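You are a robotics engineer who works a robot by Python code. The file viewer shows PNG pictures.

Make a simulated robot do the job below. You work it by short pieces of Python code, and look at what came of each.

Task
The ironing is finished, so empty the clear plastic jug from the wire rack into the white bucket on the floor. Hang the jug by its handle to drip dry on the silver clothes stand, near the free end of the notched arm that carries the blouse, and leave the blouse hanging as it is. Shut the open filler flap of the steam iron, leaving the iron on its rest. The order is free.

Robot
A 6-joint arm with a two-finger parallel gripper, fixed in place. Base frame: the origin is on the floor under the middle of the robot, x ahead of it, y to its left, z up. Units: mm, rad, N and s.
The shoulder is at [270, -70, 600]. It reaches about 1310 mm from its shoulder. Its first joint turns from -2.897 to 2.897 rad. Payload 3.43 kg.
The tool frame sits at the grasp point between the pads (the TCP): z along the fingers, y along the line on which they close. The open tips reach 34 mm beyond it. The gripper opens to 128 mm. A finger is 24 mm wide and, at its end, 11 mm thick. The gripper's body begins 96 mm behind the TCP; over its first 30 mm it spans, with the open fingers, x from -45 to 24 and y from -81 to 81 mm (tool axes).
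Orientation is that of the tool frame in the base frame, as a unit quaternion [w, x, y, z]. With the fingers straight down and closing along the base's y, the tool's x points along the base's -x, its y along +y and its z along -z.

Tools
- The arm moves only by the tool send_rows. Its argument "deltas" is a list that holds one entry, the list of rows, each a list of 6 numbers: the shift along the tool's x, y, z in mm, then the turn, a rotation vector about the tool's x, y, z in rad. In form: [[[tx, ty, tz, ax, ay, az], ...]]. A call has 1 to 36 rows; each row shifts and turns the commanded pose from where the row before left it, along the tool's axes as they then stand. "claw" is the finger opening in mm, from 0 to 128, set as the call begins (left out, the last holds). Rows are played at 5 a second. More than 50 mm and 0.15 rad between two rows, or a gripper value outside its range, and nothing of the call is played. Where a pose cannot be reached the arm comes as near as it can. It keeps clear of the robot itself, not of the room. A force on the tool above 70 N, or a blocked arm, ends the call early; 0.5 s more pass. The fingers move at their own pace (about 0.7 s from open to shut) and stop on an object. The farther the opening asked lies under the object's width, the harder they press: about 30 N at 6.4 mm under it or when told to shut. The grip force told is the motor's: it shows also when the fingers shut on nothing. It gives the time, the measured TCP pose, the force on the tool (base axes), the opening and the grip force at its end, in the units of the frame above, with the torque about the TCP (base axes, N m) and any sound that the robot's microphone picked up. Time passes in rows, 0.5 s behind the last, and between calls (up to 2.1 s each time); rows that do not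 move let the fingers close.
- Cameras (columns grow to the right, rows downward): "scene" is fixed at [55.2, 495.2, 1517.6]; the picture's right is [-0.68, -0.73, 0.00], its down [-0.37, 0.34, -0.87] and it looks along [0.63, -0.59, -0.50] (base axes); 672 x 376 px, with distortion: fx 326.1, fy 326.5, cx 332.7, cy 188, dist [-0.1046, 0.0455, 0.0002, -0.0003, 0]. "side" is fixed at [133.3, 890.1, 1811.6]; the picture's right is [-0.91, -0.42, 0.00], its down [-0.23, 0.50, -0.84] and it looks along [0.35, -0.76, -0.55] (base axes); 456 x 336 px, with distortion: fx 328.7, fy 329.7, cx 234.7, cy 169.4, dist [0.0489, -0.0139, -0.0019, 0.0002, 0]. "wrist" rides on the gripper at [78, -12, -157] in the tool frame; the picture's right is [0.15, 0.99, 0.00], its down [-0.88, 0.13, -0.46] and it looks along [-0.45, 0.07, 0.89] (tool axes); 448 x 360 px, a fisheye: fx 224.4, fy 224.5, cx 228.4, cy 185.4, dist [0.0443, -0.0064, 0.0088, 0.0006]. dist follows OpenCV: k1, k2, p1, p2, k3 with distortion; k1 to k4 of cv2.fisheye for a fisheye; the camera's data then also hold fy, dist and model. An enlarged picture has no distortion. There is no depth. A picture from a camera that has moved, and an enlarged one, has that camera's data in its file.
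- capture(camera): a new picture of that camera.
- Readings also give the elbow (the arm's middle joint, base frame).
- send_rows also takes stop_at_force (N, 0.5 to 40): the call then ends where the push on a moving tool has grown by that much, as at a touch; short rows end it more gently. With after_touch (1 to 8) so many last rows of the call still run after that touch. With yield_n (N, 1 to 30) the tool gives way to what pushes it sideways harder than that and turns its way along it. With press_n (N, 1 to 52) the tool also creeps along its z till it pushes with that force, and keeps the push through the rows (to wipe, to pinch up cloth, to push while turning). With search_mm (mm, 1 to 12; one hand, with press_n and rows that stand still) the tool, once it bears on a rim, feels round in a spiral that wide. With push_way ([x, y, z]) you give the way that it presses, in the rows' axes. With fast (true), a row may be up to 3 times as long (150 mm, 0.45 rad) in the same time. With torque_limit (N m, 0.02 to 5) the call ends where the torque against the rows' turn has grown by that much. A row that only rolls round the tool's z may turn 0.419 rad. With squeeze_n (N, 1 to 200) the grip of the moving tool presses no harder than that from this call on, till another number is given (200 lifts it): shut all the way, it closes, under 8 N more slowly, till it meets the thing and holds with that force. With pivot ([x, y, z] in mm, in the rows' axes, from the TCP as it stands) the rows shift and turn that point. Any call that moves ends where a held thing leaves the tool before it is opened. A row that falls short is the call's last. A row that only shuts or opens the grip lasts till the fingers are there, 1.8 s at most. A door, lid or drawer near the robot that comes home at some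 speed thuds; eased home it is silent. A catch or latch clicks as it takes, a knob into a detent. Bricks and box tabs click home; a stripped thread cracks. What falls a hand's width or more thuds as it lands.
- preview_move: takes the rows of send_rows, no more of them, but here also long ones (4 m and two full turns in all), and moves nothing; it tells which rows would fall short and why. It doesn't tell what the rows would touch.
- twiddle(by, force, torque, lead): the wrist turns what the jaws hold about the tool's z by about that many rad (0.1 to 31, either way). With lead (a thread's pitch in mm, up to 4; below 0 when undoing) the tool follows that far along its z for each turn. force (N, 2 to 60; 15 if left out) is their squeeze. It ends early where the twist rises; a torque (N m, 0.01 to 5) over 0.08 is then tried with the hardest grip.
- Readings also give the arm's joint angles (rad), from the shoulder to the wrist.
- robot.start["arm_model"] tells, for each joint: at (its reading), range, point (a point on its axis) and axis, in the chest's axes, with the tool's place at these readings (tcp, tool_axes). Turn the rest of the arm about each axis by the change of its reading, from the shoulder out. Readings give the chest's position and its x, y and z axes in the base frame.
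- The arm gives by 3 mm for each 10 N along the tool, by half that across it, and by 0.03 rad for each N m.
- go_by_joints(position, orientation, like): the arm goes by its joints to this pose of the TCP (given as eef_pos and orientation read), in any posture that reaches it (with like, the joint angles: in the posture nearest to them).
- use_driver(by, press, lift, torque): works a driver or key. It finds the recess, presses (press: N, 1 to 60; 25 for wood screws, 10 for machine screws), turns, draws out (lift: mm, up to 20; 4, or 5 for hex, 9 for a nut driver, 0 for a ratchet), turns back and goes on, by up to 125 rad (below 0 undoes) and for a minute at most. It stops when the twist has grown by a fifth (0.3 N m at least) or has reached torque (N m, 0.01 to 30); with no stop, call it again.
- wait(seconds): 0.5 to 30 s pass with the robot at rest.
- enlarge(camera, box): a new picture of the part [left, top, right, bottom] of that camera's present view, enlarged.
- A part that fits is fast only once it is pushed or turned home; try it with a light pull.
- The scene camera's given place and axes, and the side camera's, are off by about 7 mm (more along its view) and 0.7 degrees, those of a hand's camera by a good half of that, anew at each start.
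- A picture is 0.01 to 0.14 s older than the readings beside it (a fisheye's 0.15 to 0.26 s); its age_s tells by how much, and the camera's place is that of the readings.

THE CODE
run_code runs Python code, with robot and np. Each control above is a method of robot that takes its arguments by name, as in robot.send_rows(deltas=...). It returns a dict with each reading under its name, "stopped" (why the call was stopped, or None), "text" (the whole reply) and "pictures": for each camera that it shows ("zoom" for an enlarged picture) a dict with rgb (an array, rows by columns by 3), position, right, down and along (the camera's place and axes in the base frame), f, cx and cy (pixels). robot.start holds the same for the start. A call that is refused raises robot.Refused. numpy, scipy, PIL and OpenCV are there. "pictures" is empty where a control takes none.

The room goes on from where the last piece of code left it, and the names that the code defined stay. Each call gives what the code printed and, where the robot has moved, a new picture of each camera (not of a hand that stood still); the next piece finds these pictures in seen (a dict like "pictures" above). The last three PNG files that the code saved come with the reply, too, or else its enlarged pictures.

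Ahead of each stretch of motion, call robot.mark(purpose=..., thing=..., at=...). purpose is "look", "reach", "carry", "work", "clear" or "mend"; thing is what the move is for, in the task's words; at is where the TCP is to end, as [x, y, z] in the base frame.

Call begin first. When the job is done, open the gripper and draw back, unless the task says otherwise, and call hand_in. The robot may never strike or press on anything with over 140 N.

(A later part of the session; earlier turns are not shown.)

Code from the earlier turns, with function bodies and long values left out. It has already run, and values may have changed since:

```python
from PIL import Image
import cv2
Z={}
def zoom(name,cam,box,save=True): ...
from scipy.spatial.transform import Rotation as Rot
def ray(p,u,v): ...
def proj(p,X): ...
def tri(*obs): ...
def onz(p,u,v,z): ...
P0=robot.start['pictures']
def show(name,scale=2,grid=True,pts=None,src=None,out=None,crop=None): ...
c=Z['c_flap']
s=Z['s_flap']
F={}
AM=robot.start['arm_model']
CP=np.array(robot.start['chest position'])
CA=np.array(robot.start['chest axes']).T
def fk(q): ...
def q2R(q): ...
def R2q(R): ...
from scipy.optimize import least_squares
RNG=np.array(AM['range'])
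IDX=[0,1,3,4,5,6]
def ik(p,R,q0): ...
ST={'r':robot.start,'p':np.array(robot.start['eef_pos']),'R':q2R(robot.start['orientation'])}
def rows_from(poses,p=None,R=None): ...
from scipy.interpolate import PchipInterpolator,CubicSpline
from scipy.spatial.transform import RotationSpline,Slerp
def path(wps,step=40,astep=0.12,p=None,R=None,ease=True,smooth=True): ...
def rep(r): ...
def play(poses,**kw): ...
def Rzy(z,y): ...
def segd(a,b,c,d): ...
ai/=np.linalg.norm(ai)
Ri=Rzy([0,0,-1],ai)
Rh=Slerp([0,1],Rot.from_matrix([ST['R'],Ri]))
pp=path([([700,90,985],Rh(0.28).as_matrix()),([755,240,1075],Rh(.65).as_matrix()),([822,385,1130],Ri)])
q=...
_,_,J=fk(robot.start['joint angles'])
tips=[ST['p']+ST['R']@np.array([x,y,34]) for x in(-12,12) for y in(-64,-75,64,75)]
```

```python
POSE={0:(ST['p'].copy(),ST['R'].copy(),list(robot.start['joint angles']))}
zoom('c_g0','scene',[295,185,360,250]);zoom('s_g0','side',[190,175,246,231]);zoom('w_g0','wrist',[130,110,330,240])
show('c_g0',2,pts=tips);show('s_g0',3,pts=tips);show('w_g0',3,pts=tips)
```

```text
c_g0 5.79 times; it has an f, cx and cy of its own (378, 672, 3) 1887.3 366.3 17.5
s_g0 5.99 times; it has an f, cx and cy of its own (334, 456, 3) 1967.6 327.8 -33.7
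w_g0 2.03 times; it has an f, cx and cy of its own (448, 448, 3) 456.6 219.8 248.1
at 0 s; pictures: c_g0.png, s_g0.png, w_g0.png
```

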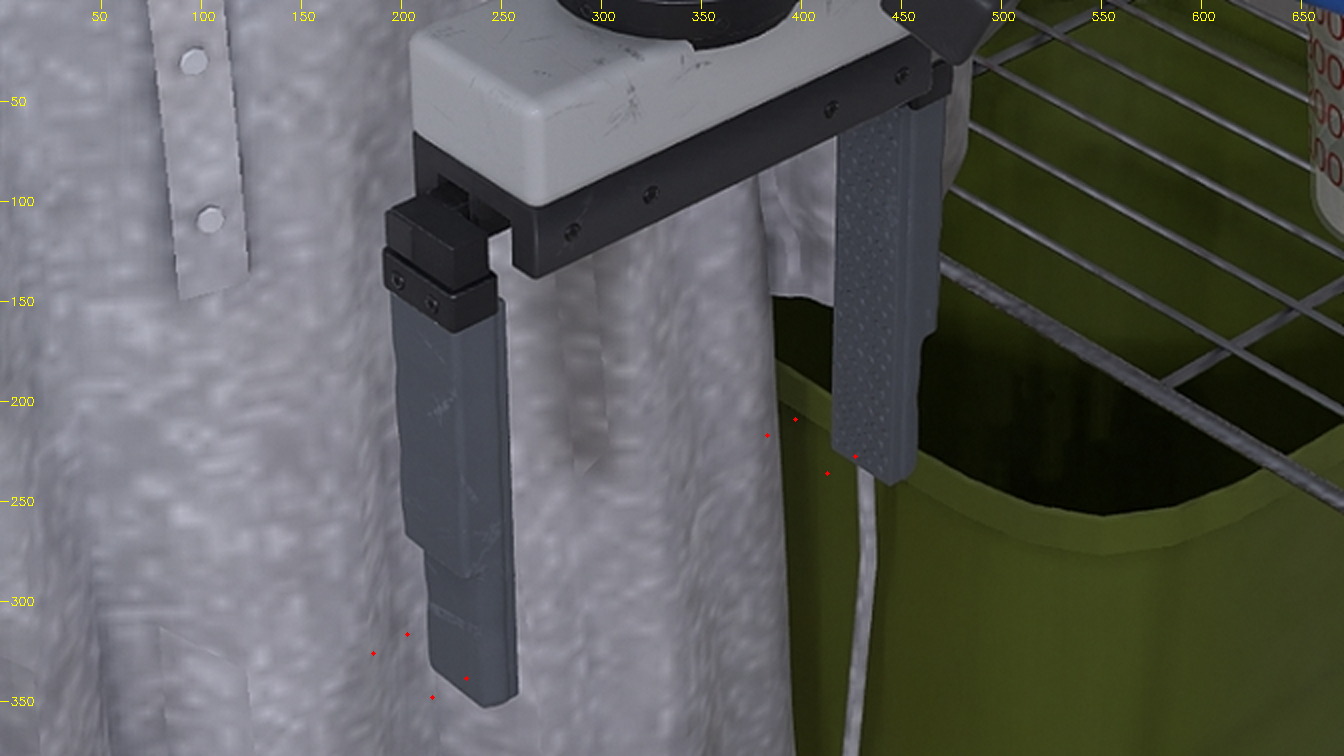

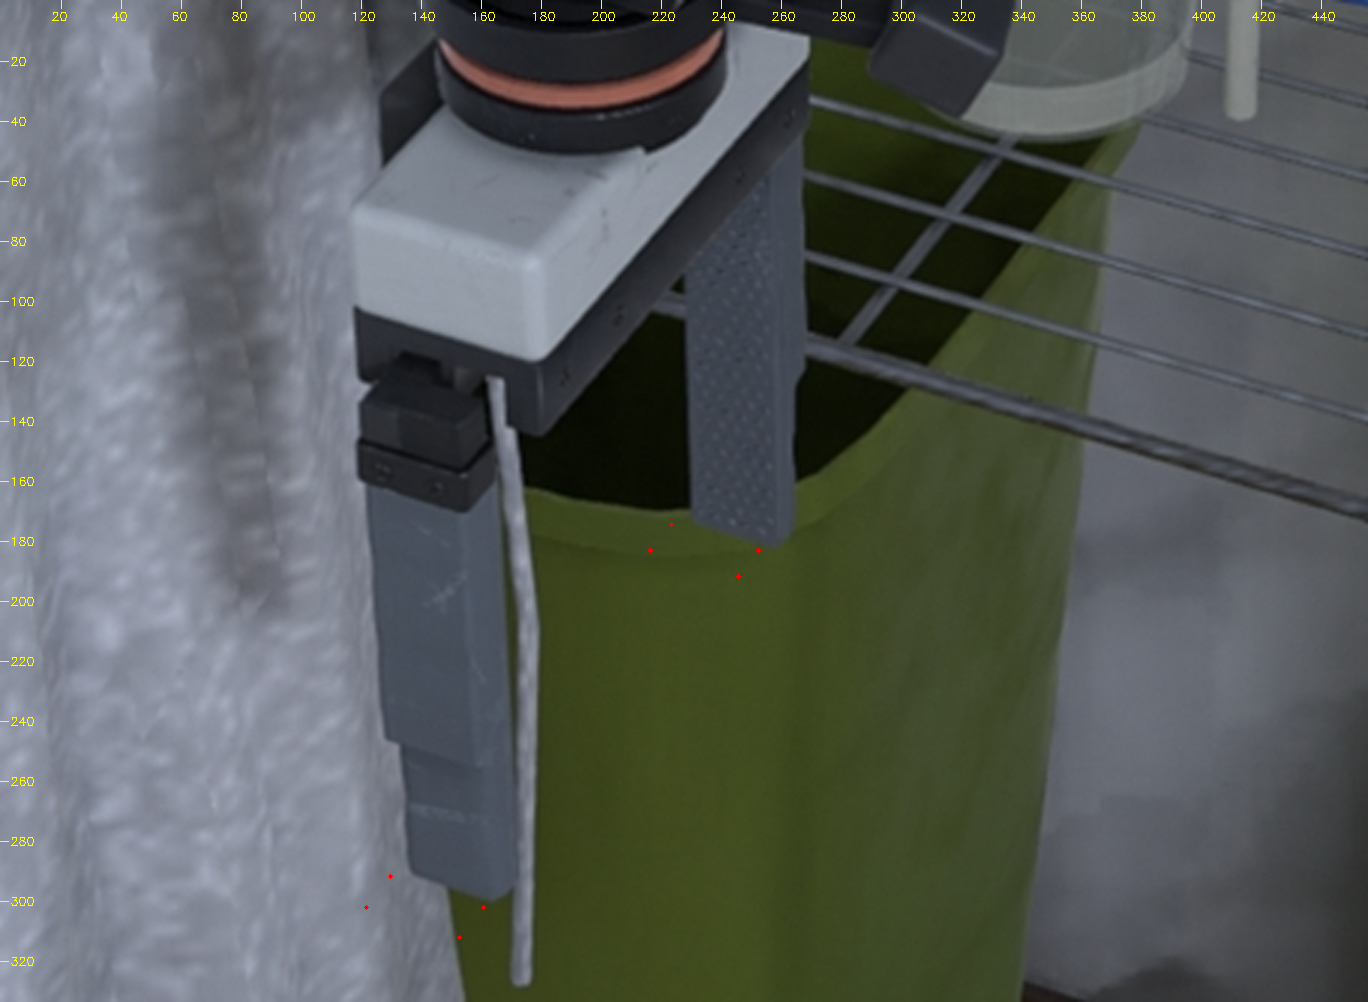

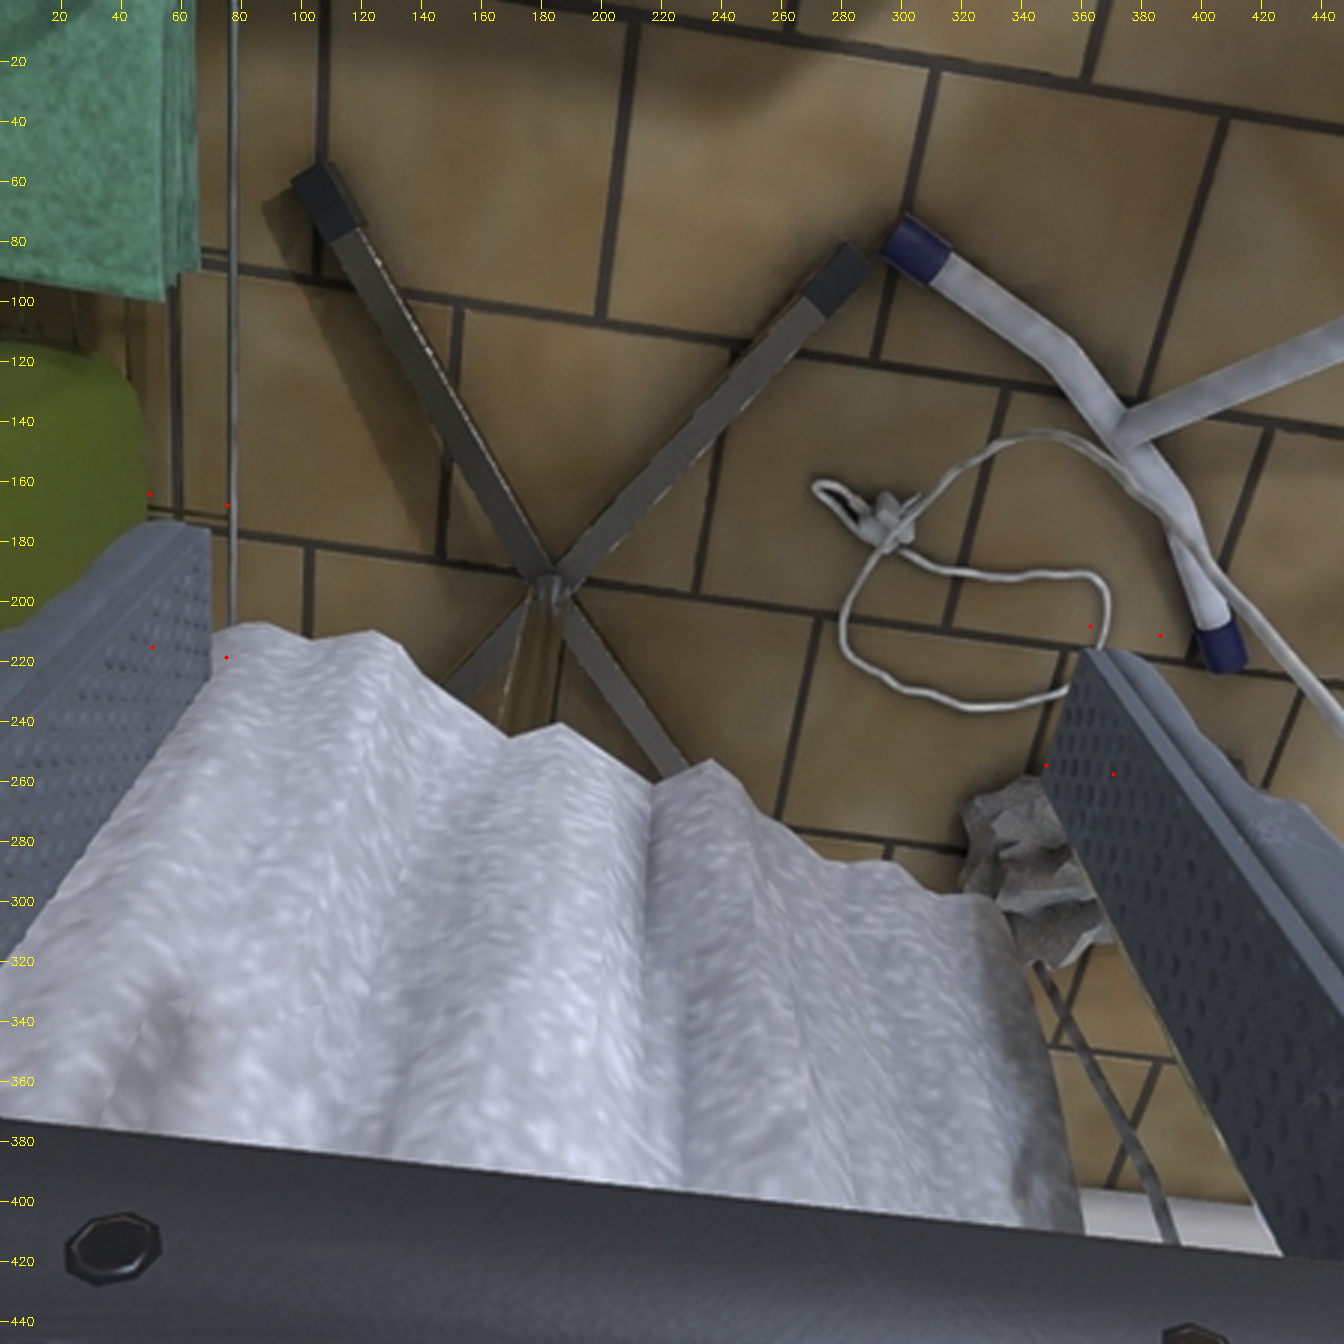

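```python
Z['w0']=P0['wrist'];Z['c0']=P0['scene'];Z['s0']=P0['side']
CAM={'c':0,'s':1,'w':2}
CAL=np.zeros((3,6))
def cor(name,cal=None):
    cal=CAL if cal is None else cal
    p=dict(Z[name]);x=cal[CAM[name[0]]]
    A=np.stack([p['right'],p['down'],p['along']],1)
    B=A@Rot.from_rotvec(x[3:]).as_matrix()
    p['position']=np.array(p['position'])+A@x[:3];p['right'],p['down'],p['along']=B.T
    return p
def T(*obs): return tri(*[(cor(n),u,v) for n,u,v in obs])
KN=[] # known: (pic,u,v,poseid,toolpoint)
for n,l in {'c_g0':[((-12,75),(214.5,331)),((12,75),(242,354)),((12,64),(258.5,346)),((-12,-64),(416,222)),((12,-64),(445,243)),((12,-75),(458,235))],
 's_g0':[((-12,75),(135.5,290)),((12,75),(165,300)),((-12,-64),(230,173)),((12,-64),(258,182)),((12,-75),(264,173))],
 'w_g0':[((12,-64),(70,176)),((-12,-64),(70,224)),((12,64),(360,215.5)),((-12,64),(346,261))]}.items():
    for (x,y),(u,v) in l: KN.append((n,u,v,0,np.array([x,y,34.])))
SC=[] # screws: (pic,u,v,poseid,index) index 0..3 from +y to -y
for n,l in {'c_g0':[(286,116),(325,97),(415,54),(451,37.5)],'s_g0':[(188,125),(206,105),(246,58),(263,39)],'w0':[(362,276),(310,277),(145,261),(84,248)]}.items():
    for i,(u,v) in enumerate(l): SC.append((n,u,v,0,i))
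WP={} # world tie points
WP['ball']=[('c_stand',316,10),('s_stand',190,30)]
WP['button']=[('c_flap',466,138),('s_flap',283,86)]
WP['tipnear']=[('c_flap',227,114),('s_flap',129,116)]
WP['hend']=[('c_jug',377.5,246),('s_g0',413,38),('w_jug',22,104)]
WP['tee']=[('c_g0',584,193),('s_g0',280,116),('w_jug',307,231)]
WP['armend']=[('c_arm',331,226),('s_stand',307,236)]
_cr={}
def camray(n,u,v):
    if (n,u,v) not in _cr:
        p=Z[n];o,d=ray(p,u,v);A=np.stack([p['right'],p['down'],p['along']],1);_cr[(n,u,v)]=(o,A,np.linalg.solve(A,d))
    return _cr[(n,u,v)]
def BA(verbose=True):
    global CAL,SCR
    def rr(n,u,v,cal,RR):
        o,A,d=camray(n,u,v);k=CAM[n[0]];d=A@RR[k]@d;return o+A@cal[k,:3],d/np.linalg.norm(d)
    def f(x,det=False):
        cal=x[:18].reshape(3,6);RR=Rot.from_rotvec(cal[:,3:]).as_matrix();y1,y2,zs,xs=x[18:22];res=[];D={}
        for n,u,v,k,tp in KN:
            o,d=rr(n,u,v,cal,RR);X=POSE[k][0]+POSE[k][1]@tp;e=np.cross(d,X-o);res+=list(e/(0.5 if n[0]=='w' else 1.0));D.setdefault('K'+n,[]).append(np.linalg.norm(e))
        for n,u,v,k,i in SC:
            o,d=rr(n,u,v,cal,RR);X=POSE[k][0]+POSE[k][1]@np.array([xs,[y1,y2,-y2,-y1][i],zs]);e=np.cross(d,X-o);res+=list(e/(0.3 if n[0]=='w' else 1.0));D.setdefault('S'+n,[]).append(np.linalg.norm(e))
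        for key,l in WP.items():
            rs=[rr(*o,cal,RR) for o in l];A=sum(np.eye(3)-np.outer(d,d) for o,d in rs);b=sum((np.eye(3)-np.outer(d,d))@o for o,d in rs);X=np.linalg.solve(A,b)
            for o,d in rs: e=np.cross(d,X-o);res+=list(e/0.8);D.setdefault(key,[]).append(np.linalg.norm(e))
            if det: D[key]=np.r_[X,D[key]]
        for k in range(3):
            s=1 if k<2 else .55
            res+=list(cal[k,:3]/(np.array([5,5,8])*s))+list(cal[k,3:]/(0.009*s))
        res.append((xs-24)/1.0)
        return D if det else np.array(res)
    s=least_squares(f,np.r_[CAL.ravel(),55,30,-107,24],x_scale=np.r_[np.tile([1,1,1,.001,.001,.001],3),1,1,1,1],loss='soft_l1',f_scale=2)
    CAL=s.x[:18].reshape(3,6);SCR=s.x[18:]
    print(CAL*[1,1,1,57.3,57.3,57.3],SCR)
    if verbose:
        for k,v in f(s.x,True).items(): print(k,np.round(v,1))
BA()
for n,a,b in [('tipfar',(248,81),(120,90)),('tipnear',(227,114),(129,116)),('hinnear',(300,173),(177,144)),('hinfar',(319,141),(167,119)),('button',(466,138),(283,86)),('nose',(103,287),(15,275))]:
    F[n],e=T(('c_flap',*a),('s_flap',*b));print(n,F[n],e)
H=(F['hinnear']+F['hinfar'])/2;up=np.array([0,0,1.]);hx=np.cross(ai,up)
def onplane(n,u,v,p0,nrm):
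    o,d=ray(cor(n),u,v);return o+d*((p0-o)@nrm)/(d@nrm)
for u,v in [(258,243),(300,205),(345,167),(385,145),(466,138),(237,97),(310,157)]:
    X=onplane('c_flap',u,v,H,hx)-H;print((u,v),round(X@ai,1),round(X[2],1))
```

```text
[[ 1.315 -1.622 16.542 -0.044 -1.069 -0.4  ]
 [ 1.741  2.159 -3.816 -0.161 -0.484 -0.4  ]
 [ 2.833 -2.564  0.792  0.162 -0.311  0.143]] [  52.86    29.028 -104.077   23.91 ]
Kc_g0 [0.3 0.8 1.2 0.6 0.7 1.2]
Ks_g0 [0.9 0.5 0.4 0.4 1.1]
Kw_g0 [0.4 0.9 0.4 0.2]
Sc_g0 [0.3 0.1 0.1 0.5]
Ss_g0 [0.3 0.1 0.5 0.4]
Sw0 [0.1 0.1 0.  0.1]
ball [ 968.7  -71.7 1518.7    0.4    0.4]
button [ 827.   388.  1022.2    0.2    0.2]
tipnear [ 853.1  458.6 1055.4    0.     0. ]
hend [ 670.6 -425.7  803.6    0.1    0.3    0.2]
tee [ 748.  -316.5  767.2    1.1    0.4    0.8]
armend [ 741.2   67.1 1379.2    0.6    0.6]
tipfar [ 870.995  447.506 1055.745] [0.214 0.214]
tipnear [ 853.102  458.559 1055.414] [0.015 0.015]
hinnear [ 845.713  444.011 1023.538] [0.272 0.272]
hinfar [ 864.308  432.988 1022.849] [0.184 0.184]
button [ 827.014  388.043 1022.172] [0.16 0.16]
nose [897.897 517.73  974.303] [0.873 0.873]
(258, 243) 31.4 -40.1
(300, 205) 10.6 -23.4
(345, 167) -11.1 -7.1
(385, 145) -28.5 1.6
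(466, 138) -58.8 0.8
(237, 97) 17.0 31.7
(310, 157) 0.0 -0.4
at 0 s; pictures: none, as the robot has not moved
```

```python
tl=np.radians(33)
zi=ai*np.sin(tl)-up*np.cos(tl)
Ri=Rzy(zi,ai)
Rh=Slerp([0,1],Rot.from_matrix([ST['R'],Ri]))
tip=H-28*ai+55*up
goal=tip-34*zi
pp=path([([700,90,1000],Rh(0.28).as_matrix()),([762,250,1085],Rh(.67).as_matrix()),(goal,Ri)])
q=robot.start['joint angles'];ok=True
for a,b in pp:
    q,e=ik(a,b,q);_,_,J=fk(q)
    d1=segd(J[4],J[5],np.array([741,67,1379.]),np.array([970,-75,1385.]));d2=segd(J[4],J[5],np.array([590,525,1184.]),np.array([590,525,900.]))
    print(a,q,round(e,2),round(d1),round(d2)); ok&=(e<1 and d1>125 and d2>150)
pv=robot.preview_move(deltas=[rows_from(pp)])['text'];print(pv,ok)
if ok and 'short' not in pv.replace('no row would fall short',''):
    robot.mark(purpose='reach',thing='filler flap of the steam iron',at=goal.tolist())
    r=play(pp,claw=0)
```

```text
[667.321 -16.423 935.216] [-0.126 -0.233  0.     1.857  0.016  1.513  0.14 ] 0.0 224 551
[674.267   8.182 950.837] [-0.164 -0.22   0.     1.814  0.046  1.526  0.209] 0.0 204 536
[683.511  39.049 969.923] [-0.212 -0.201  0.     1.761  0.081  1.537  0.295] 0.0 179 517
[693.371  70.062 988.458] [-0.257 -0.179  0.     1.706  0.113  1.54   0.382] 0.0 156 499
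[ 703.818  101.151 1006.538] [-0.3   -0.154  0.     1.65   0.142  1.538  0.467] 0.0 136 481
[ 714.693  131.549 1025.516] [-0.34  -0.128  0.     1.59   0.168  1.533  0.55 ] 0.0 119 465
[ 726.093  161.711 1044.565] [-0.378 -0.099  0.     1.528  0.189  1.526  0.631] 0.0 106 450
[ 738.212  192.391 1062.284] [-0.415 -0.067  0.     1.466  0.207  1.513  0.712] 0.0 101 435
[ 751.232  224.244 1077.011] [-0.452 -0.033  0.     1.408  0.221  1.491  0.792] 0.0 106 420
[ 765.205  257.561 1086.735] [-0.489  0.001  0.     1.358  0.231  1.456  0.87 ] 0.0 120 402
[ 779.921  291.207 1094.077] [-0.524  0.038  0.     1.311  0.235  1.416  0.945] 0.0 136 383
[ 795.265  324.802 1100.263] [-0.557  0.078  0.     1.262  0.236  1.377  1.017] 0.0 152 365
[ 811.161  358.421 1104.655] [-0.588  0.119  0.     1.212  0.232  1.335  1.086] 0.0 168 347
[ 824.208  385.327 1106.468] [-0.612  0.154  0.     1.174  0.227  1.3    1.139] 0.0 182 331
[ 830.818  398.768 1106.708] [-0.623  0.171  0.     1.156  0.223  1.282  1.165] 0.0 189 324
every row is in reach False
at 0 s; pictures: scene, wrist, side
```

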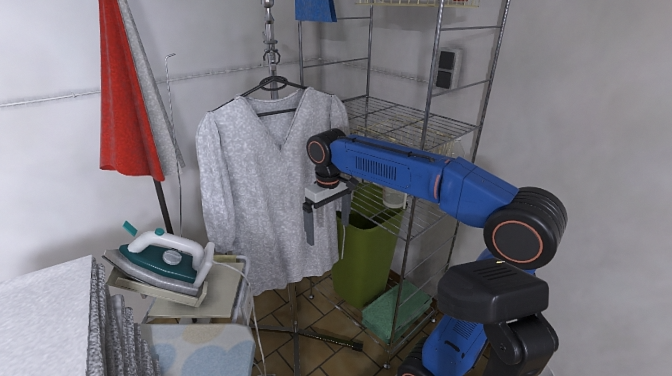

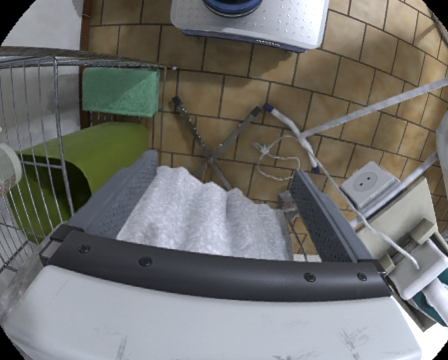

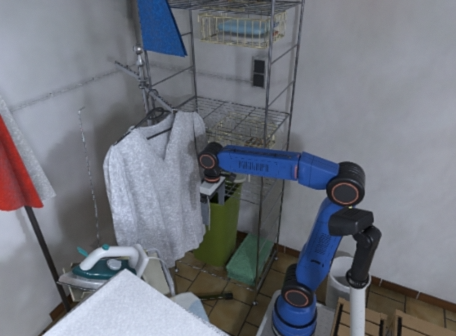

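```python
pp=path([([668,100,995],Rh(0.3).as_matrix()),([720,265,1070],Rh(.7).as_matrix()),(goal,Ri)])
q=robot.start['joint angles'];ok=True
for a,b in pp:
    q,e=ik(a,b,q);_,_,J=fk(q)
    d1=segd(J[4],J[5],np.array([741,67,1379.]),np.array([970,-75,1385.]));d2=segd(J[4],J[5],np.array([590,525,1184.]),np.array([590,525,900.]))
    print(a,q,round(e,2),round(d1),round(d2)); ok&=(e<1 and d1>125 and d2>150)
pv=robot.preview_move(deltas=[rows_from(pp)])['text'];print(pv,ok)
if ok and 'every row' in pv:
    robot.mark(purpose='reach',thing='filler flap of the steam iron',at=goal.tolist())
    r=play(pp,claw=0)
```

```text
[664.053 -15.274 934.739] [-0.129 -0.239  0.     1.862  0.017  1.513  0.144] 0.0 226 550
[664.456  11.672 949.441] [-0.175 -0.237  0.     1.831  0.049  1.524  0.223] 0.0 208 531
[665.462  45.55  967.435] [-0.233 -0.231  0.     1.791  0.085  1.53   0.323] 0.0 187 509
[666.941  79.674 984.924] [-0.292 -0.222  0.     1.751  0.119  1.527  0.425] 0.0 171 487
[ 669.214  114.011 1001.89 ] [-0.349 -0.21   0.     1.71   0.148  1.515  0.528] 0.0 158 465
[ 675.398  147.936 1018.682] [-0.401 -0.19   0.     1.663  0.172  1.497  0.625] 0.0 148 445
[ 685.117  181.317 1034.897] [-0.447 -0.163  0.     1.612  0.19   1.473  0.716] 0.0 142 425
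[ 697.446  214.334 1050.059] [-0.489 -0.13   0.     1.558  0.204  1.446  0.801] 0.0 140 406
[ 711.725  247.255 1063.634] [-0.527 -0.094  0.     1.503  0.213  1.415  0.881] 0.0 145 388
[ 727.844  280.142 1075.032] [-0.56  -0.054  0.     1.448  0.218  1.381  0.956] 0.0 155 369
[ 747.968  311.239 1084.968] [-0.586 -0.007  0.     1.386  0.22   1.352  1.018] 0.0 165 353
[ 771.453  340.345 1093.495] [-0.603  0.045  0.     1.318  0.221  1.327  1.07 ] 0.0 173 341
[ 797.381  367.742 1100.492] [-0.615  0.101  0.     1.246  0.222  1.306  1.115] 0.0 180 331
[ 819.439  388.624 1104.913] [-0.621  0.148  0.     1.186  0.223  1.29   1.149] 0.0 186 326
[ 830.818  398.768 1106.708] [-0.623  0.171  0.     1.156  0.223  1.282  1.165] 0.0 189 324
every row is in reach True
stopped: None
time: 4.1
eef_pos: [827.2, 401.4, 1108.0]
orientation: [0.079, 0.256, 0.924, 0.273]
contact_force: [0.3, -0.2, 0.2]
torque: [-0.01, 0.02, 0.02]
opening: 0.0
grasp_force: 21.1
joint angles: [-0.634, 0.162, 0.0, 1.161, 0.215, 1.281, 1.169]
elbow: [379.5, 8.7, 1158.1]
joints allow a turn about the tool's z of: [1.745, -4.189]
chest position: [270.4, 0.7, 597.6]
chest axes: [[1.0, 0.0001, -0.0016], [-0.0001, 1.0, -0.0002], [0.0016, 0.0002, 1.0]]
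cmd [ 830.818  398.768 1106.708] err [-3.618  2.632  1.292] [-0.003 -0.005  0.005]
at 4 s; pictures: scene, wrist, side
```

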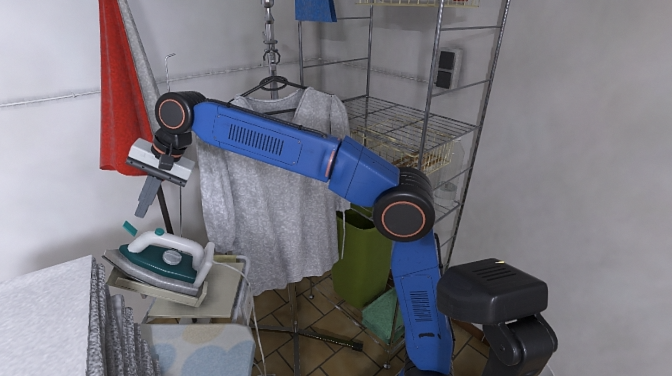

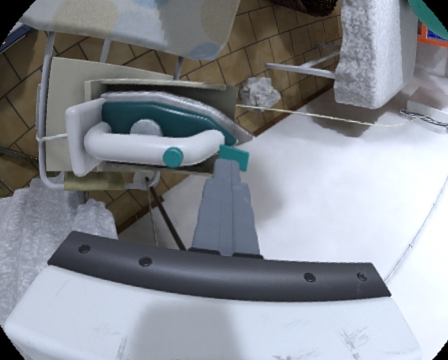

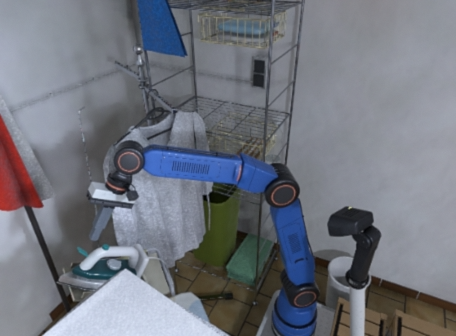

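```python
r1=robot.capture(camera='wrist');print(r1['text'],r1.keys())
print(r1['pictures']['wrist']['position'],seen['wrist']['position'])
def meas(r=None):
    r=ST['r'] if r is None else r
    return np.array(r['eef_pos']),q2R(r['orientation'])
pm,Rm=meas();POSE[1]=(pm,Rm,r['joint angles'])
print(Rm.T@(seen['wrist']['position']-pm),Rm.T@(r1['pictures']['wrist']['position']-pm), POSE[0][1].T@(P0['wrist']['position']-POSE[0][0]))
print(fk(r['joint angles'])[0])
Z['w1']=r1['pictures']['wrist'];Z['c1']=seen['scene'];Z['s1']=seen['side']
zoom('c_g1','scene',[105,165,200,245]);zoom('s_g1','side',[68,190,148,265]);zoom('w_g1','wrist',[155,110,265,200])
tips=[pm+Rm@np.array([x,y,34]) for x in(-12,12) for y in(-11,11)]+[pm+Rm@np.array([SCR[3],y,SCR[2]]) for y in (SCR[0],SCR[1],-SCR[1],-SCR[0])]+list(F.values())
for n,sc in (('c_g1',2),('s_g1',3),('w_g1',3)): show(n,sc,pts=tips,src=cor(n))
```

```text
taken dict_keys(['stopped', 'text', 'taken', 'pictures'])
[ 709.3  359.8 1232.7] [ 709.3  359.8 1232.7]
[  78.728  -12.685 -157.55 ] [  78.728  -12.685 -157.55 ] [  79.614  -11.3   -156.741]
[ 823.232  400.462 1110.199]
c_g1 4.52 times; it has an f, cx and cy of its own (378, 672, 3) 1473.8 1178.9 108.5
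s_g1 4.49 times; it has an f, cx and cy of its own (334, 456, 3) 1475.7 791.4 -91.9
w_g1 3.84 times; it has an f, cx and cy of its own (448, 448, 3) 862.6 301.4 349.7
at 4 s; pictures: c_g1.png, s_g1.png, w_g1.png
```

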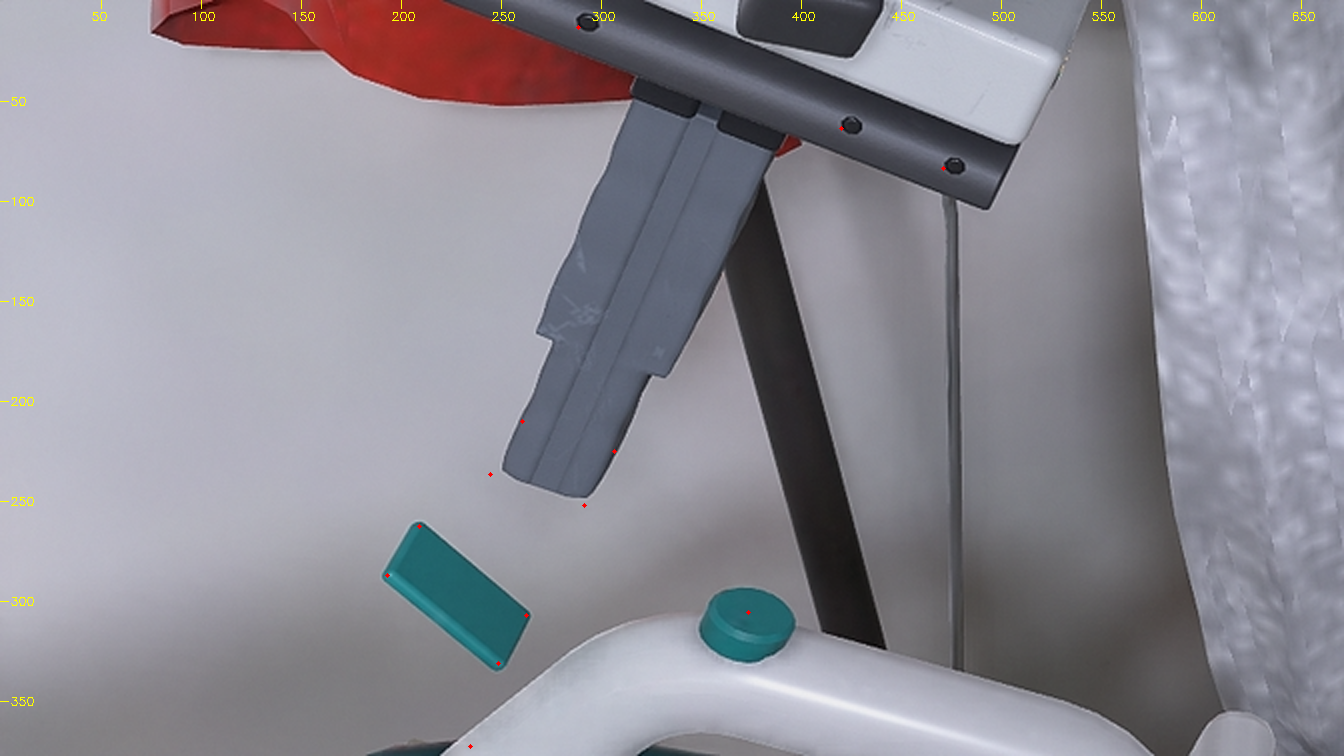

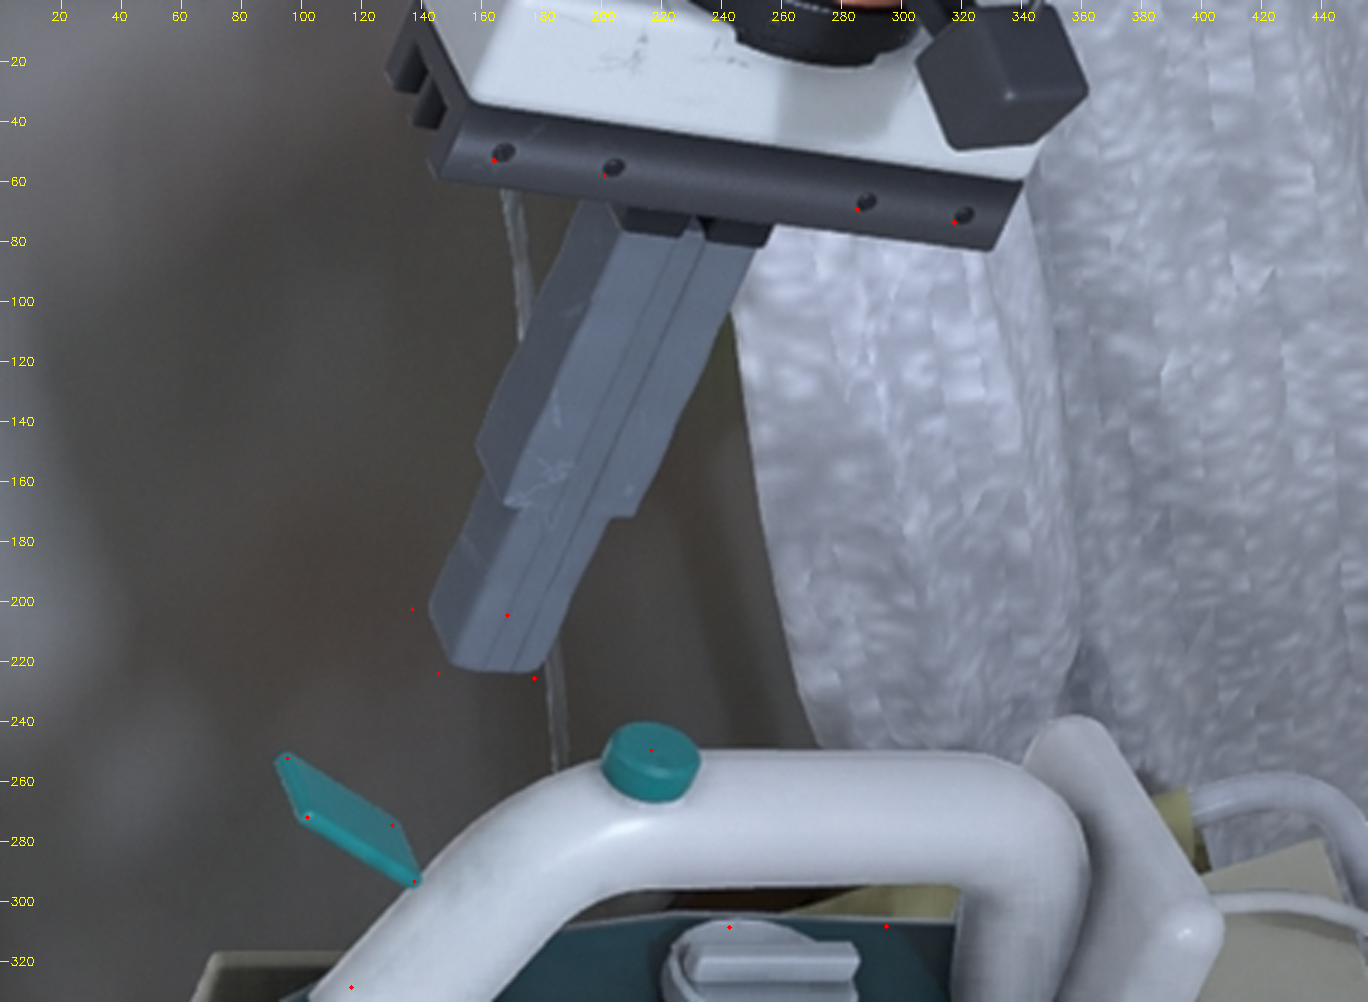

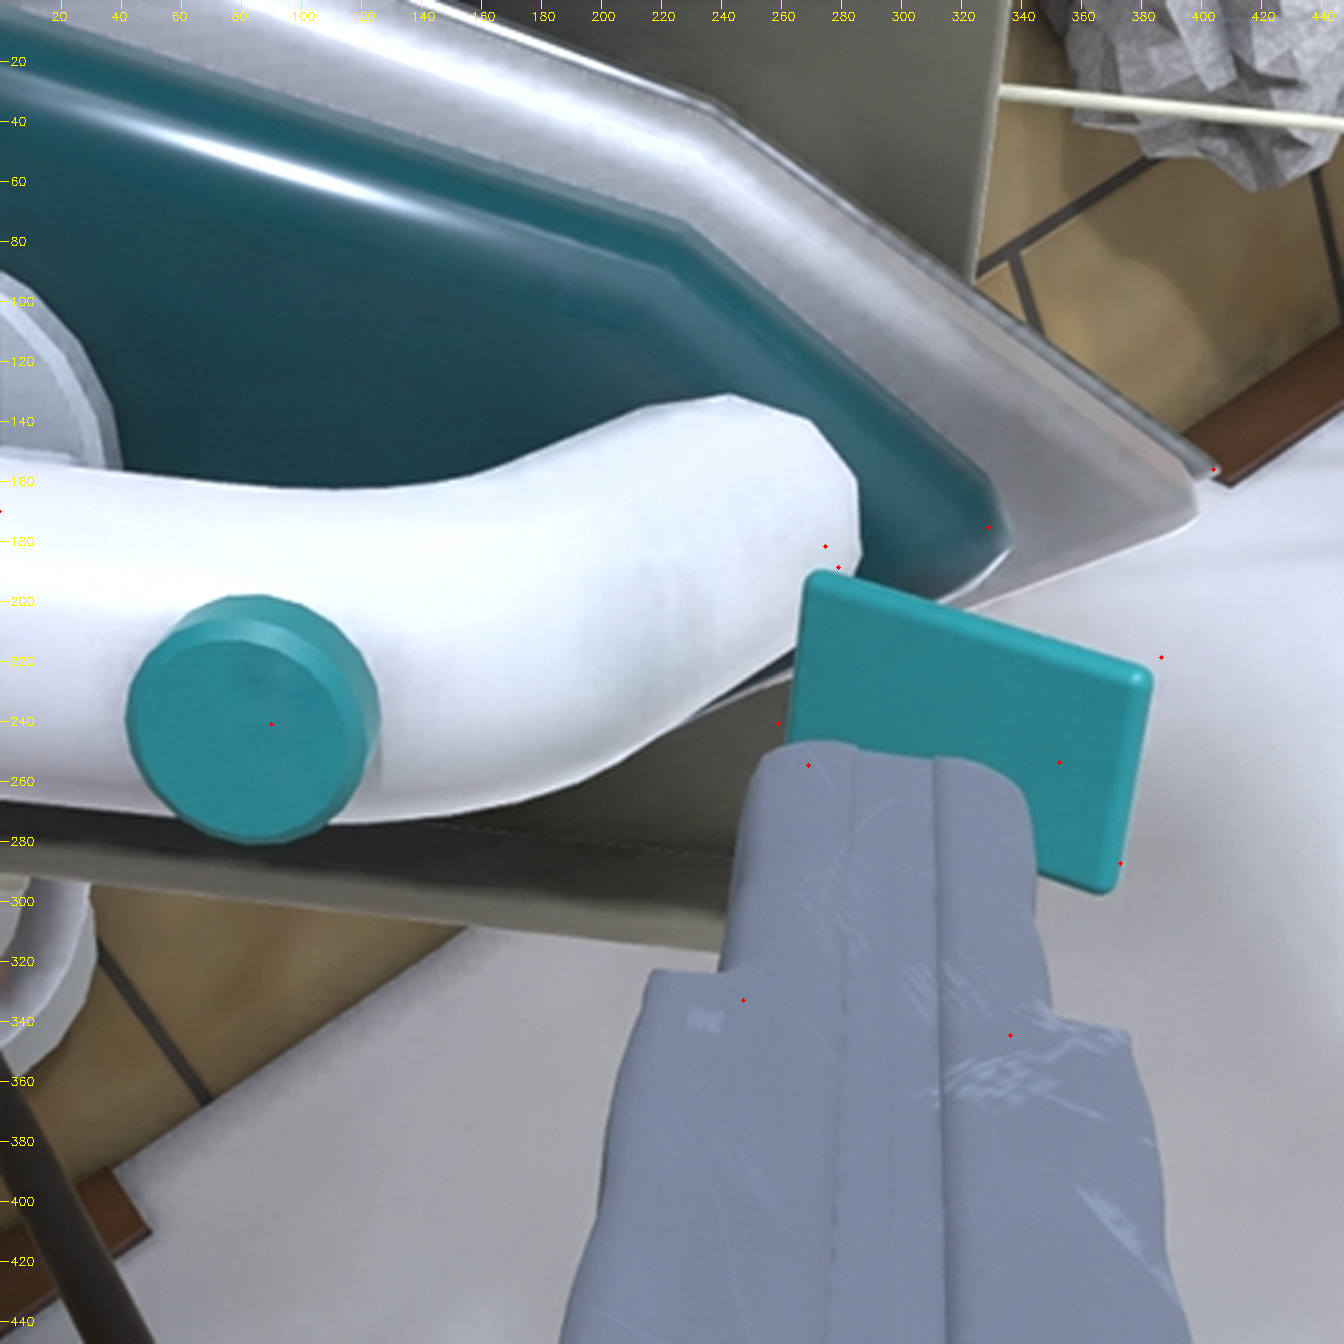

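```python
for n,l in {'c_g1':[None,(293,10.5),(425.5,62.5),(477,82.5)],'s_g1':[(167.5,50.5),(204.3,55.5),(288.5,67),(321,71.5)]}.items():
    for i,uv in enumerate(l):
        if uv: SC.append((n,*uv,1,i))
KN+=[('c_g1',273,243,1,np.array([12,0,34.])),('s_g1',166,223.5,1,np.array([12,0,34.])),('w_g1',298,251,1,np.array([12,0,34.]))]
WP['button'].append(('w_g1',82,244));WP['tipnear'].append(('w_g1',379,226))
WP['tipfar']=[('c_flap',248,81),('s_flap',120,90),('w_g1',366,293)]
WP['hinnear']=[('c_flap',300,173),('s_flap',177,144),('w_g1',272,194)]
BA()
Fq={k:T(*WP[k])[0] for k in ('tipnear','tipfar','hinnear','button')}
H=Fq['hinnear']+(Fq['tipfar']-Fq['tipnear'])/2
print(H,Fq, (Fq['tipnear']-Fq['hinnear'])@ai,(Fq['tipnear']-Fq['hinnear'])[2],(Fq['button']-H)@hx)
ST['p']=pm+np.array([0,-.7,0])
def tcpL(s,z): return H+s*ai+z*up+11*Ri[:,1]-34*zi
def arc(th,rad=27):
    t=np.radians(th);return tcpL(rad*np.cos(t)-1*np.sin(t),rad*np.sin(t)+1*np.cos(t))
g=tcpL(-11,19)
robot.mark(purpose='reach',thing='filler flap of the steam iron',at=g.tolist())
r=play(path([(g,Ri)],step=12))
pp=[(tcpL(s,z),Ri) for s,z in [(-6,17.5),(-1,17),(4,17),(9,17),(14,16.5),(19,15.5)]]+[(arc(t),Ri) for t in [27,17,7,-3,-12,-19,-24]+list(np.arange(-27,-52,-2.5))]
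robot.mark(purpose='work',thing='filler flap of the steam iron',at=arc(-40).tolist())
r=play(pp,stop_at_force=5)
L=meas()[0]-11*Ri[:,1]+34*zi-H;print('L',L@ai,L[2],L@hx,np.degrees(np.arctan2(L[2],L@ai)))
zoom('c_f2','scene',[110,208,170,268]);zoom('s_f2','side',[68,232,124,288]);zoom('w_f2','wrist',[155,110,265,200])
```

```text
[[-1.352 -3.394 15.859 -0.138 -0.938 -0.604]
 [-2.323  0.918 -7.328 -0.187 -0.339 -0.617]
 [ 2.728 -2.001  0.183  0.33  -0.208  0.18 ]] [  53.286   29.251 -104.303   23.359]
Kc_g0 [0.3 0.7 1.3 0.8 0.6 1. ]
Ks_g0 [0.7 0.3 0.4 0.4 1.1]
Kw_g0 [0.2 1.  0.7 0.7]
Kc_g1 [1.6]
Ks_g1 [1.1]
Kw_g1 [1.8]
Sc_g0 [0.5 0.2 0.3 0.3]
Ss_g0 [0.3 0.1 0.7 0.2]
Sw0 [0.1 0.2 0.1 0.2]
Sc_g1 [0.7 1.  0.9]
Ss_g1 [0.2 0.2 0.3 0.3]
ball [ 973.4  -71.9 1518.2    0.6    0.6]
button [ 829.3  387.6 1018.9    1.     0.7    1.5]
tipnear [ 857.1  458.6 1051.5    0.6    0.3    0.4]
hend [ 670.2 -426.4  803.6    0.5    0.4    0.6]
tee [ 746.8 -315.7  768.     1.5    0.3    1.2]
armend [ 744.4   67.2 1379.     0.4    0.4]
tipfar [ 875.   447.5 1051.8    0.6    0.4    0.4]
hinnear [ 849.   444.  1019.7    0.7    0.2    0.8]
[ 857.954  438.422 1019.859] {'tipnear': array([ 857.078,  458.64 , 1051.494]), 'tipfar': array([ 875.027,  447.54 , 1051.824]), 'hinnear': array([ 848.98 ,  443.972, 1019.694]), 'button': array([ 829.317,  387.635, 1018.906])} 16.740396617656273 31.80009545832911 1.9537426483849818
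stopped: None
time: 5.9
eef_pos: [848.0, 419.6, 1072.3]
orientation: [0.079, 0.256, 0.924, 0.273]
contact_force: [0.3, -0.3, -1.2]
torque: [0.0, -0.02, 0.0]
opening: 0.0
grasp_force: 20.7
joint angles: [-0.635, 0.197, 0.0, 1.19, 0.218, 1.218, 1.157]
elbow: [393.6, 24.9, 1151.8]
joints allow a turn about the tool's z of: [1.745, -4.014]
chest position: [270.5, 0.7, 597.6]
chest axes: [[1.0, 0.0, -0.0016], [0.0, 1.0, -0.0003], [0.0016, 0.0003, 1.0]]
cmd [ 847.401  421.09  1073.364] err [ 0.599 -1.49  -1.064] [-0.003 -0.005  0.005]
stopped: None
time: 10.9
eef_pos: [863.0, 445.0, 1034.0]
orientation: [0.08, 0.256, 0.924, 0.273]
contact_force: [0.2, -0.1, 0.4]
torque: [-0.01, 0.0, -0.02]
opening: 0.0
grasp_force: 20.8
joint angles: [-0.653, 0.23, 0.0, 1.225, 0.215, 1.147, 1.159]
elbow: [409.9, 40.3, 1145.7]
joints allow a turn about the tool's z of: [1.745, -4.189]
chest position: [270.5, 0.7, 597.5]
chest axes: [[1.0, 0.0, -0.0016], [0.0, 1.0, -0.0004], [0.0016, 0.0004, 1.0]]
heard: thud
cmd [ 862.636  446.112 1034.483] err [ 0.364 -1.112 -0.483] [-0.003 -0.007  0.004]
L 17.535095945409257 -20.36439956974027 0.8886493604991625 -49.269371244325676
c_f2 5.99 times; it has an f, cx and cy of its own (378, 672, 3) 1952.2 1532.3 -122.7
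s_f2 6.02 times; it has an f, cx and cy of its own (334, 456, 3) 1979.1 1053.8 -372.2
w_f2 3.84 times; it has an f, cx and cy of its own (448, 448, 3) 862.6 301.4 349.7
at 11 s; pictures: scene, wrist, side, 034_zoom.png, 035_zoom.png, 036_zoom.png
```

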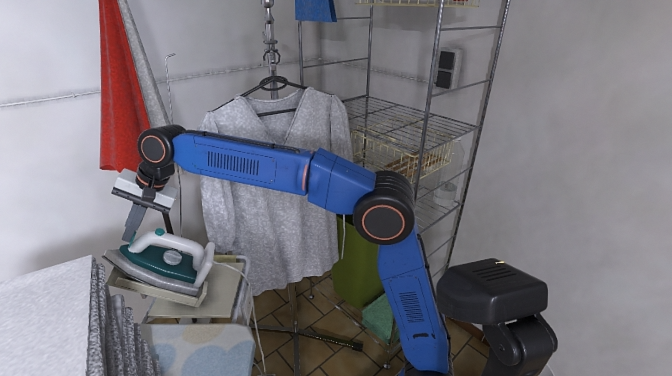

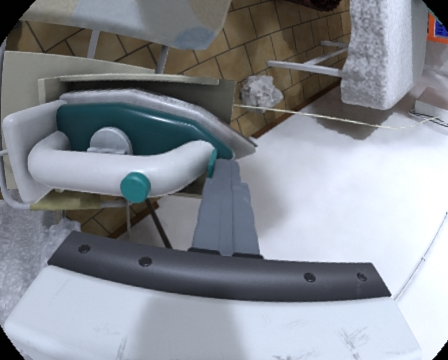

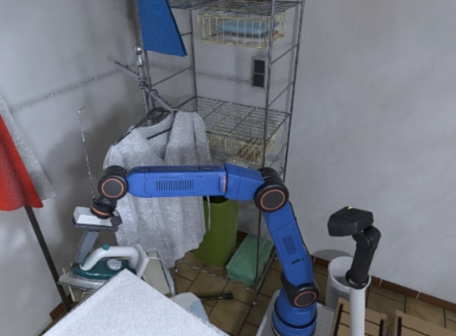

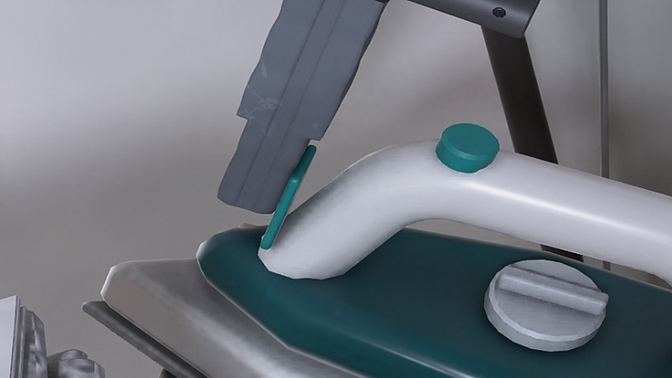

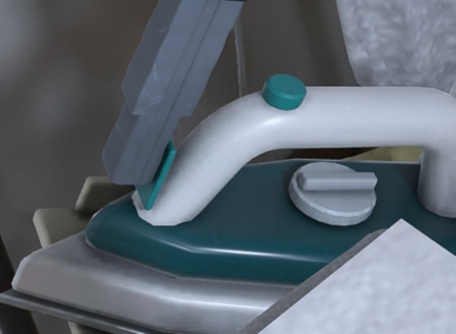

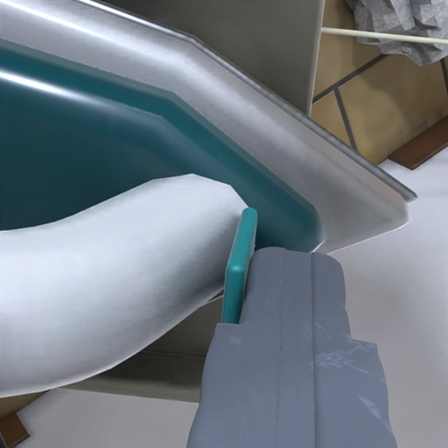

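```python
for nm,o in {'tipnear':[('c_f2',266,245),('s_f2',148,206),('w_f2',249,213)],'hinnear':[('c_f2',296,182),('s_f2',174,152),('w_f2',236,269)]}.items():
    X,e=T(*o);X=X-H;print(nm,X@ai,X[2],X@hx,e)
show('c_f2',5,crop=(190,100,400,300));show('s_f2',6,crop=(90,100,230,240))
```

```text
tipnear 22.357684438142613 -32.916007641600345 -11.551336469932622 [0.399 0.321 0.484]
hinnear 2.7434624291544116 -4.034875705268632 -10.85607723560609 [0.543 0.131 0.427]
at 11 s; pictures: c_f2.png, s_f2.png
```

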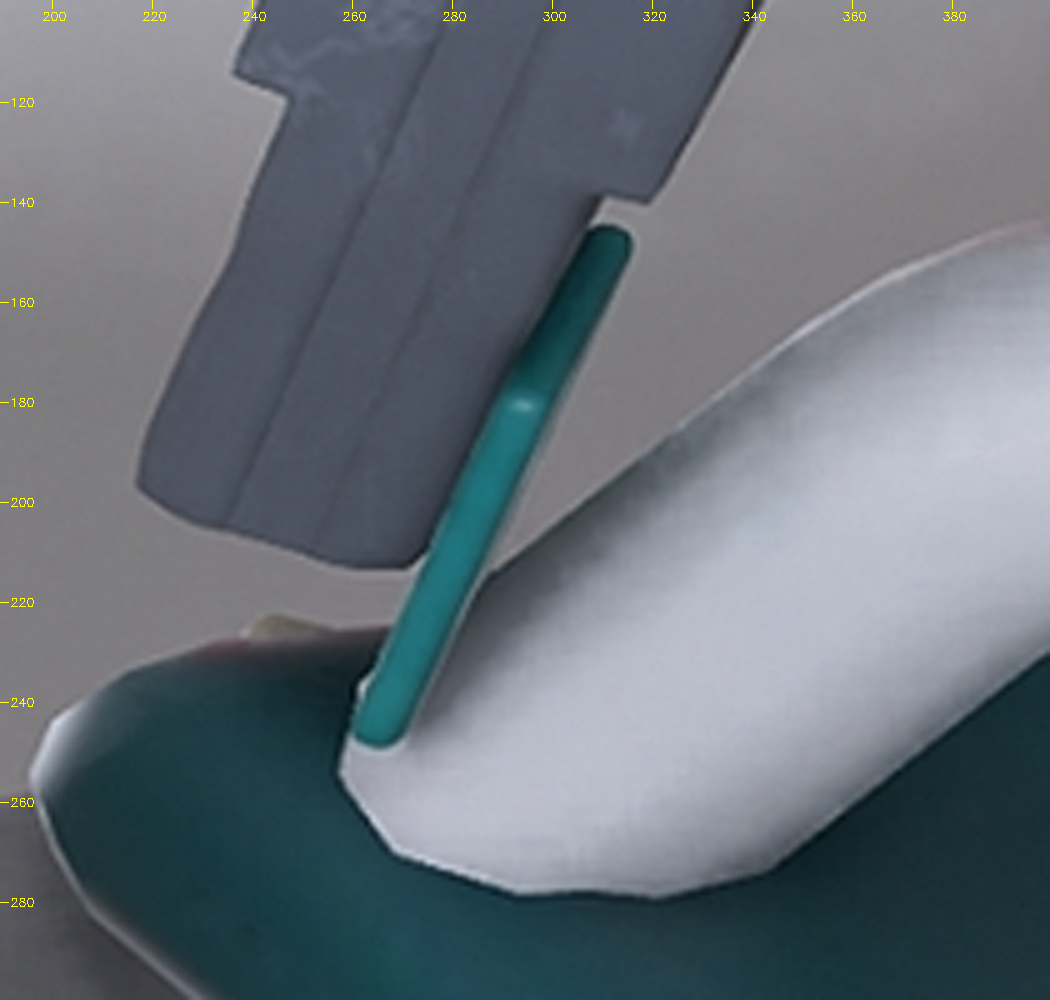

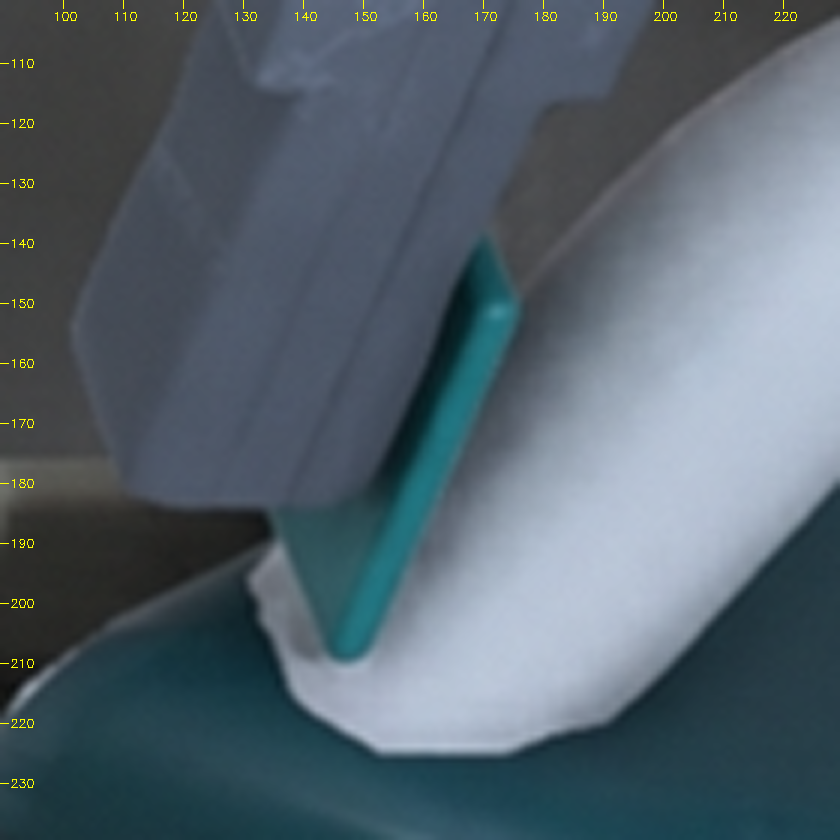

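```python
Lc=ST['p']-11*Ri[:,1]+34*zi
nin=-(ai*np.sin(np.radians(56))+up*np.cos(np.radians(56)));alongf=ai*np.cos(np.radians(56))-up*np.sin(np.radians(56))
pp=[]
for k in range(1,9):
    t=np.radians(33-min(k,3)*2.3);z_=ai*np.sin(t)-up*np.cos(t);R_=Rzy(z_,ai)
    pp.append((Lc+nin*0.8*k+alongf*min(k,3)*0.7+11*R_[:,1]-34*z_,R_))
robot.mark(purpose='work',thing='filler flap of the steam iron',at=pp[4][0].tolist())
r=play(pp,stop_at_force=3)
pm,Rm=meas();L=pm-11*Rm[:,1]+34*Rm[:,2];print((L-Lc)@nin)
zoom('c_f3','scene',[110,208,170,268]);zoom('s_f3','side',[68,232,124,288])
show('c_f3',5,crop=(190,100,400,300))
```

```text
stopped: stopped in row 6: the force on the tool changed by as much as was asked; the commanded pose now lies on the row's line, as far along as the tool got
time: 12.7
eef_pos: [865.9, 448.1, 1032.0]
orientation: [0.062, 0.264, 0.937, 0.218]
contact_force: [0.9, 0.6, 0.0]
torque: [-0.02, 0.0, 0.02]
opening: 0.0
grasp_force: 21.1
joint angles: [-0.668, 0.293, 0.0, 1.114, 0.155, 1.304, 1.21]
elbow: [434.2, 60.9, 1135.1]
joints allow a turn about the tool's z of: [1.745, -4.189]
chest position: [270.5, 0.8, 597.5]
chest axes: [[1.0, 0.0001, -0.0017], [-0.0001, 1.0, -0.0005], [0.0017, 0.0005, 1.0]]
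stopped in row 6: the force on the tool changed by as much as was asked; the commanded pose now lies on the row's line, as far along as the tool got
cmd [ 865.9  448.1 1032. ] err [0. 0. 0.] [0. 0. 0.]
2.4874798369203486
c_f3 5.99 times; it has an f, cx and cy of its own (378, 672, 3) 1952.2 1532.3 -122.7
s_f3 6.02 times; it has an f, cx and cy of its own (334, 456, 3) 1979.1 1053.8 -372.2
at 13 s; pictures: scene, wrist, side, c_f3.png
```

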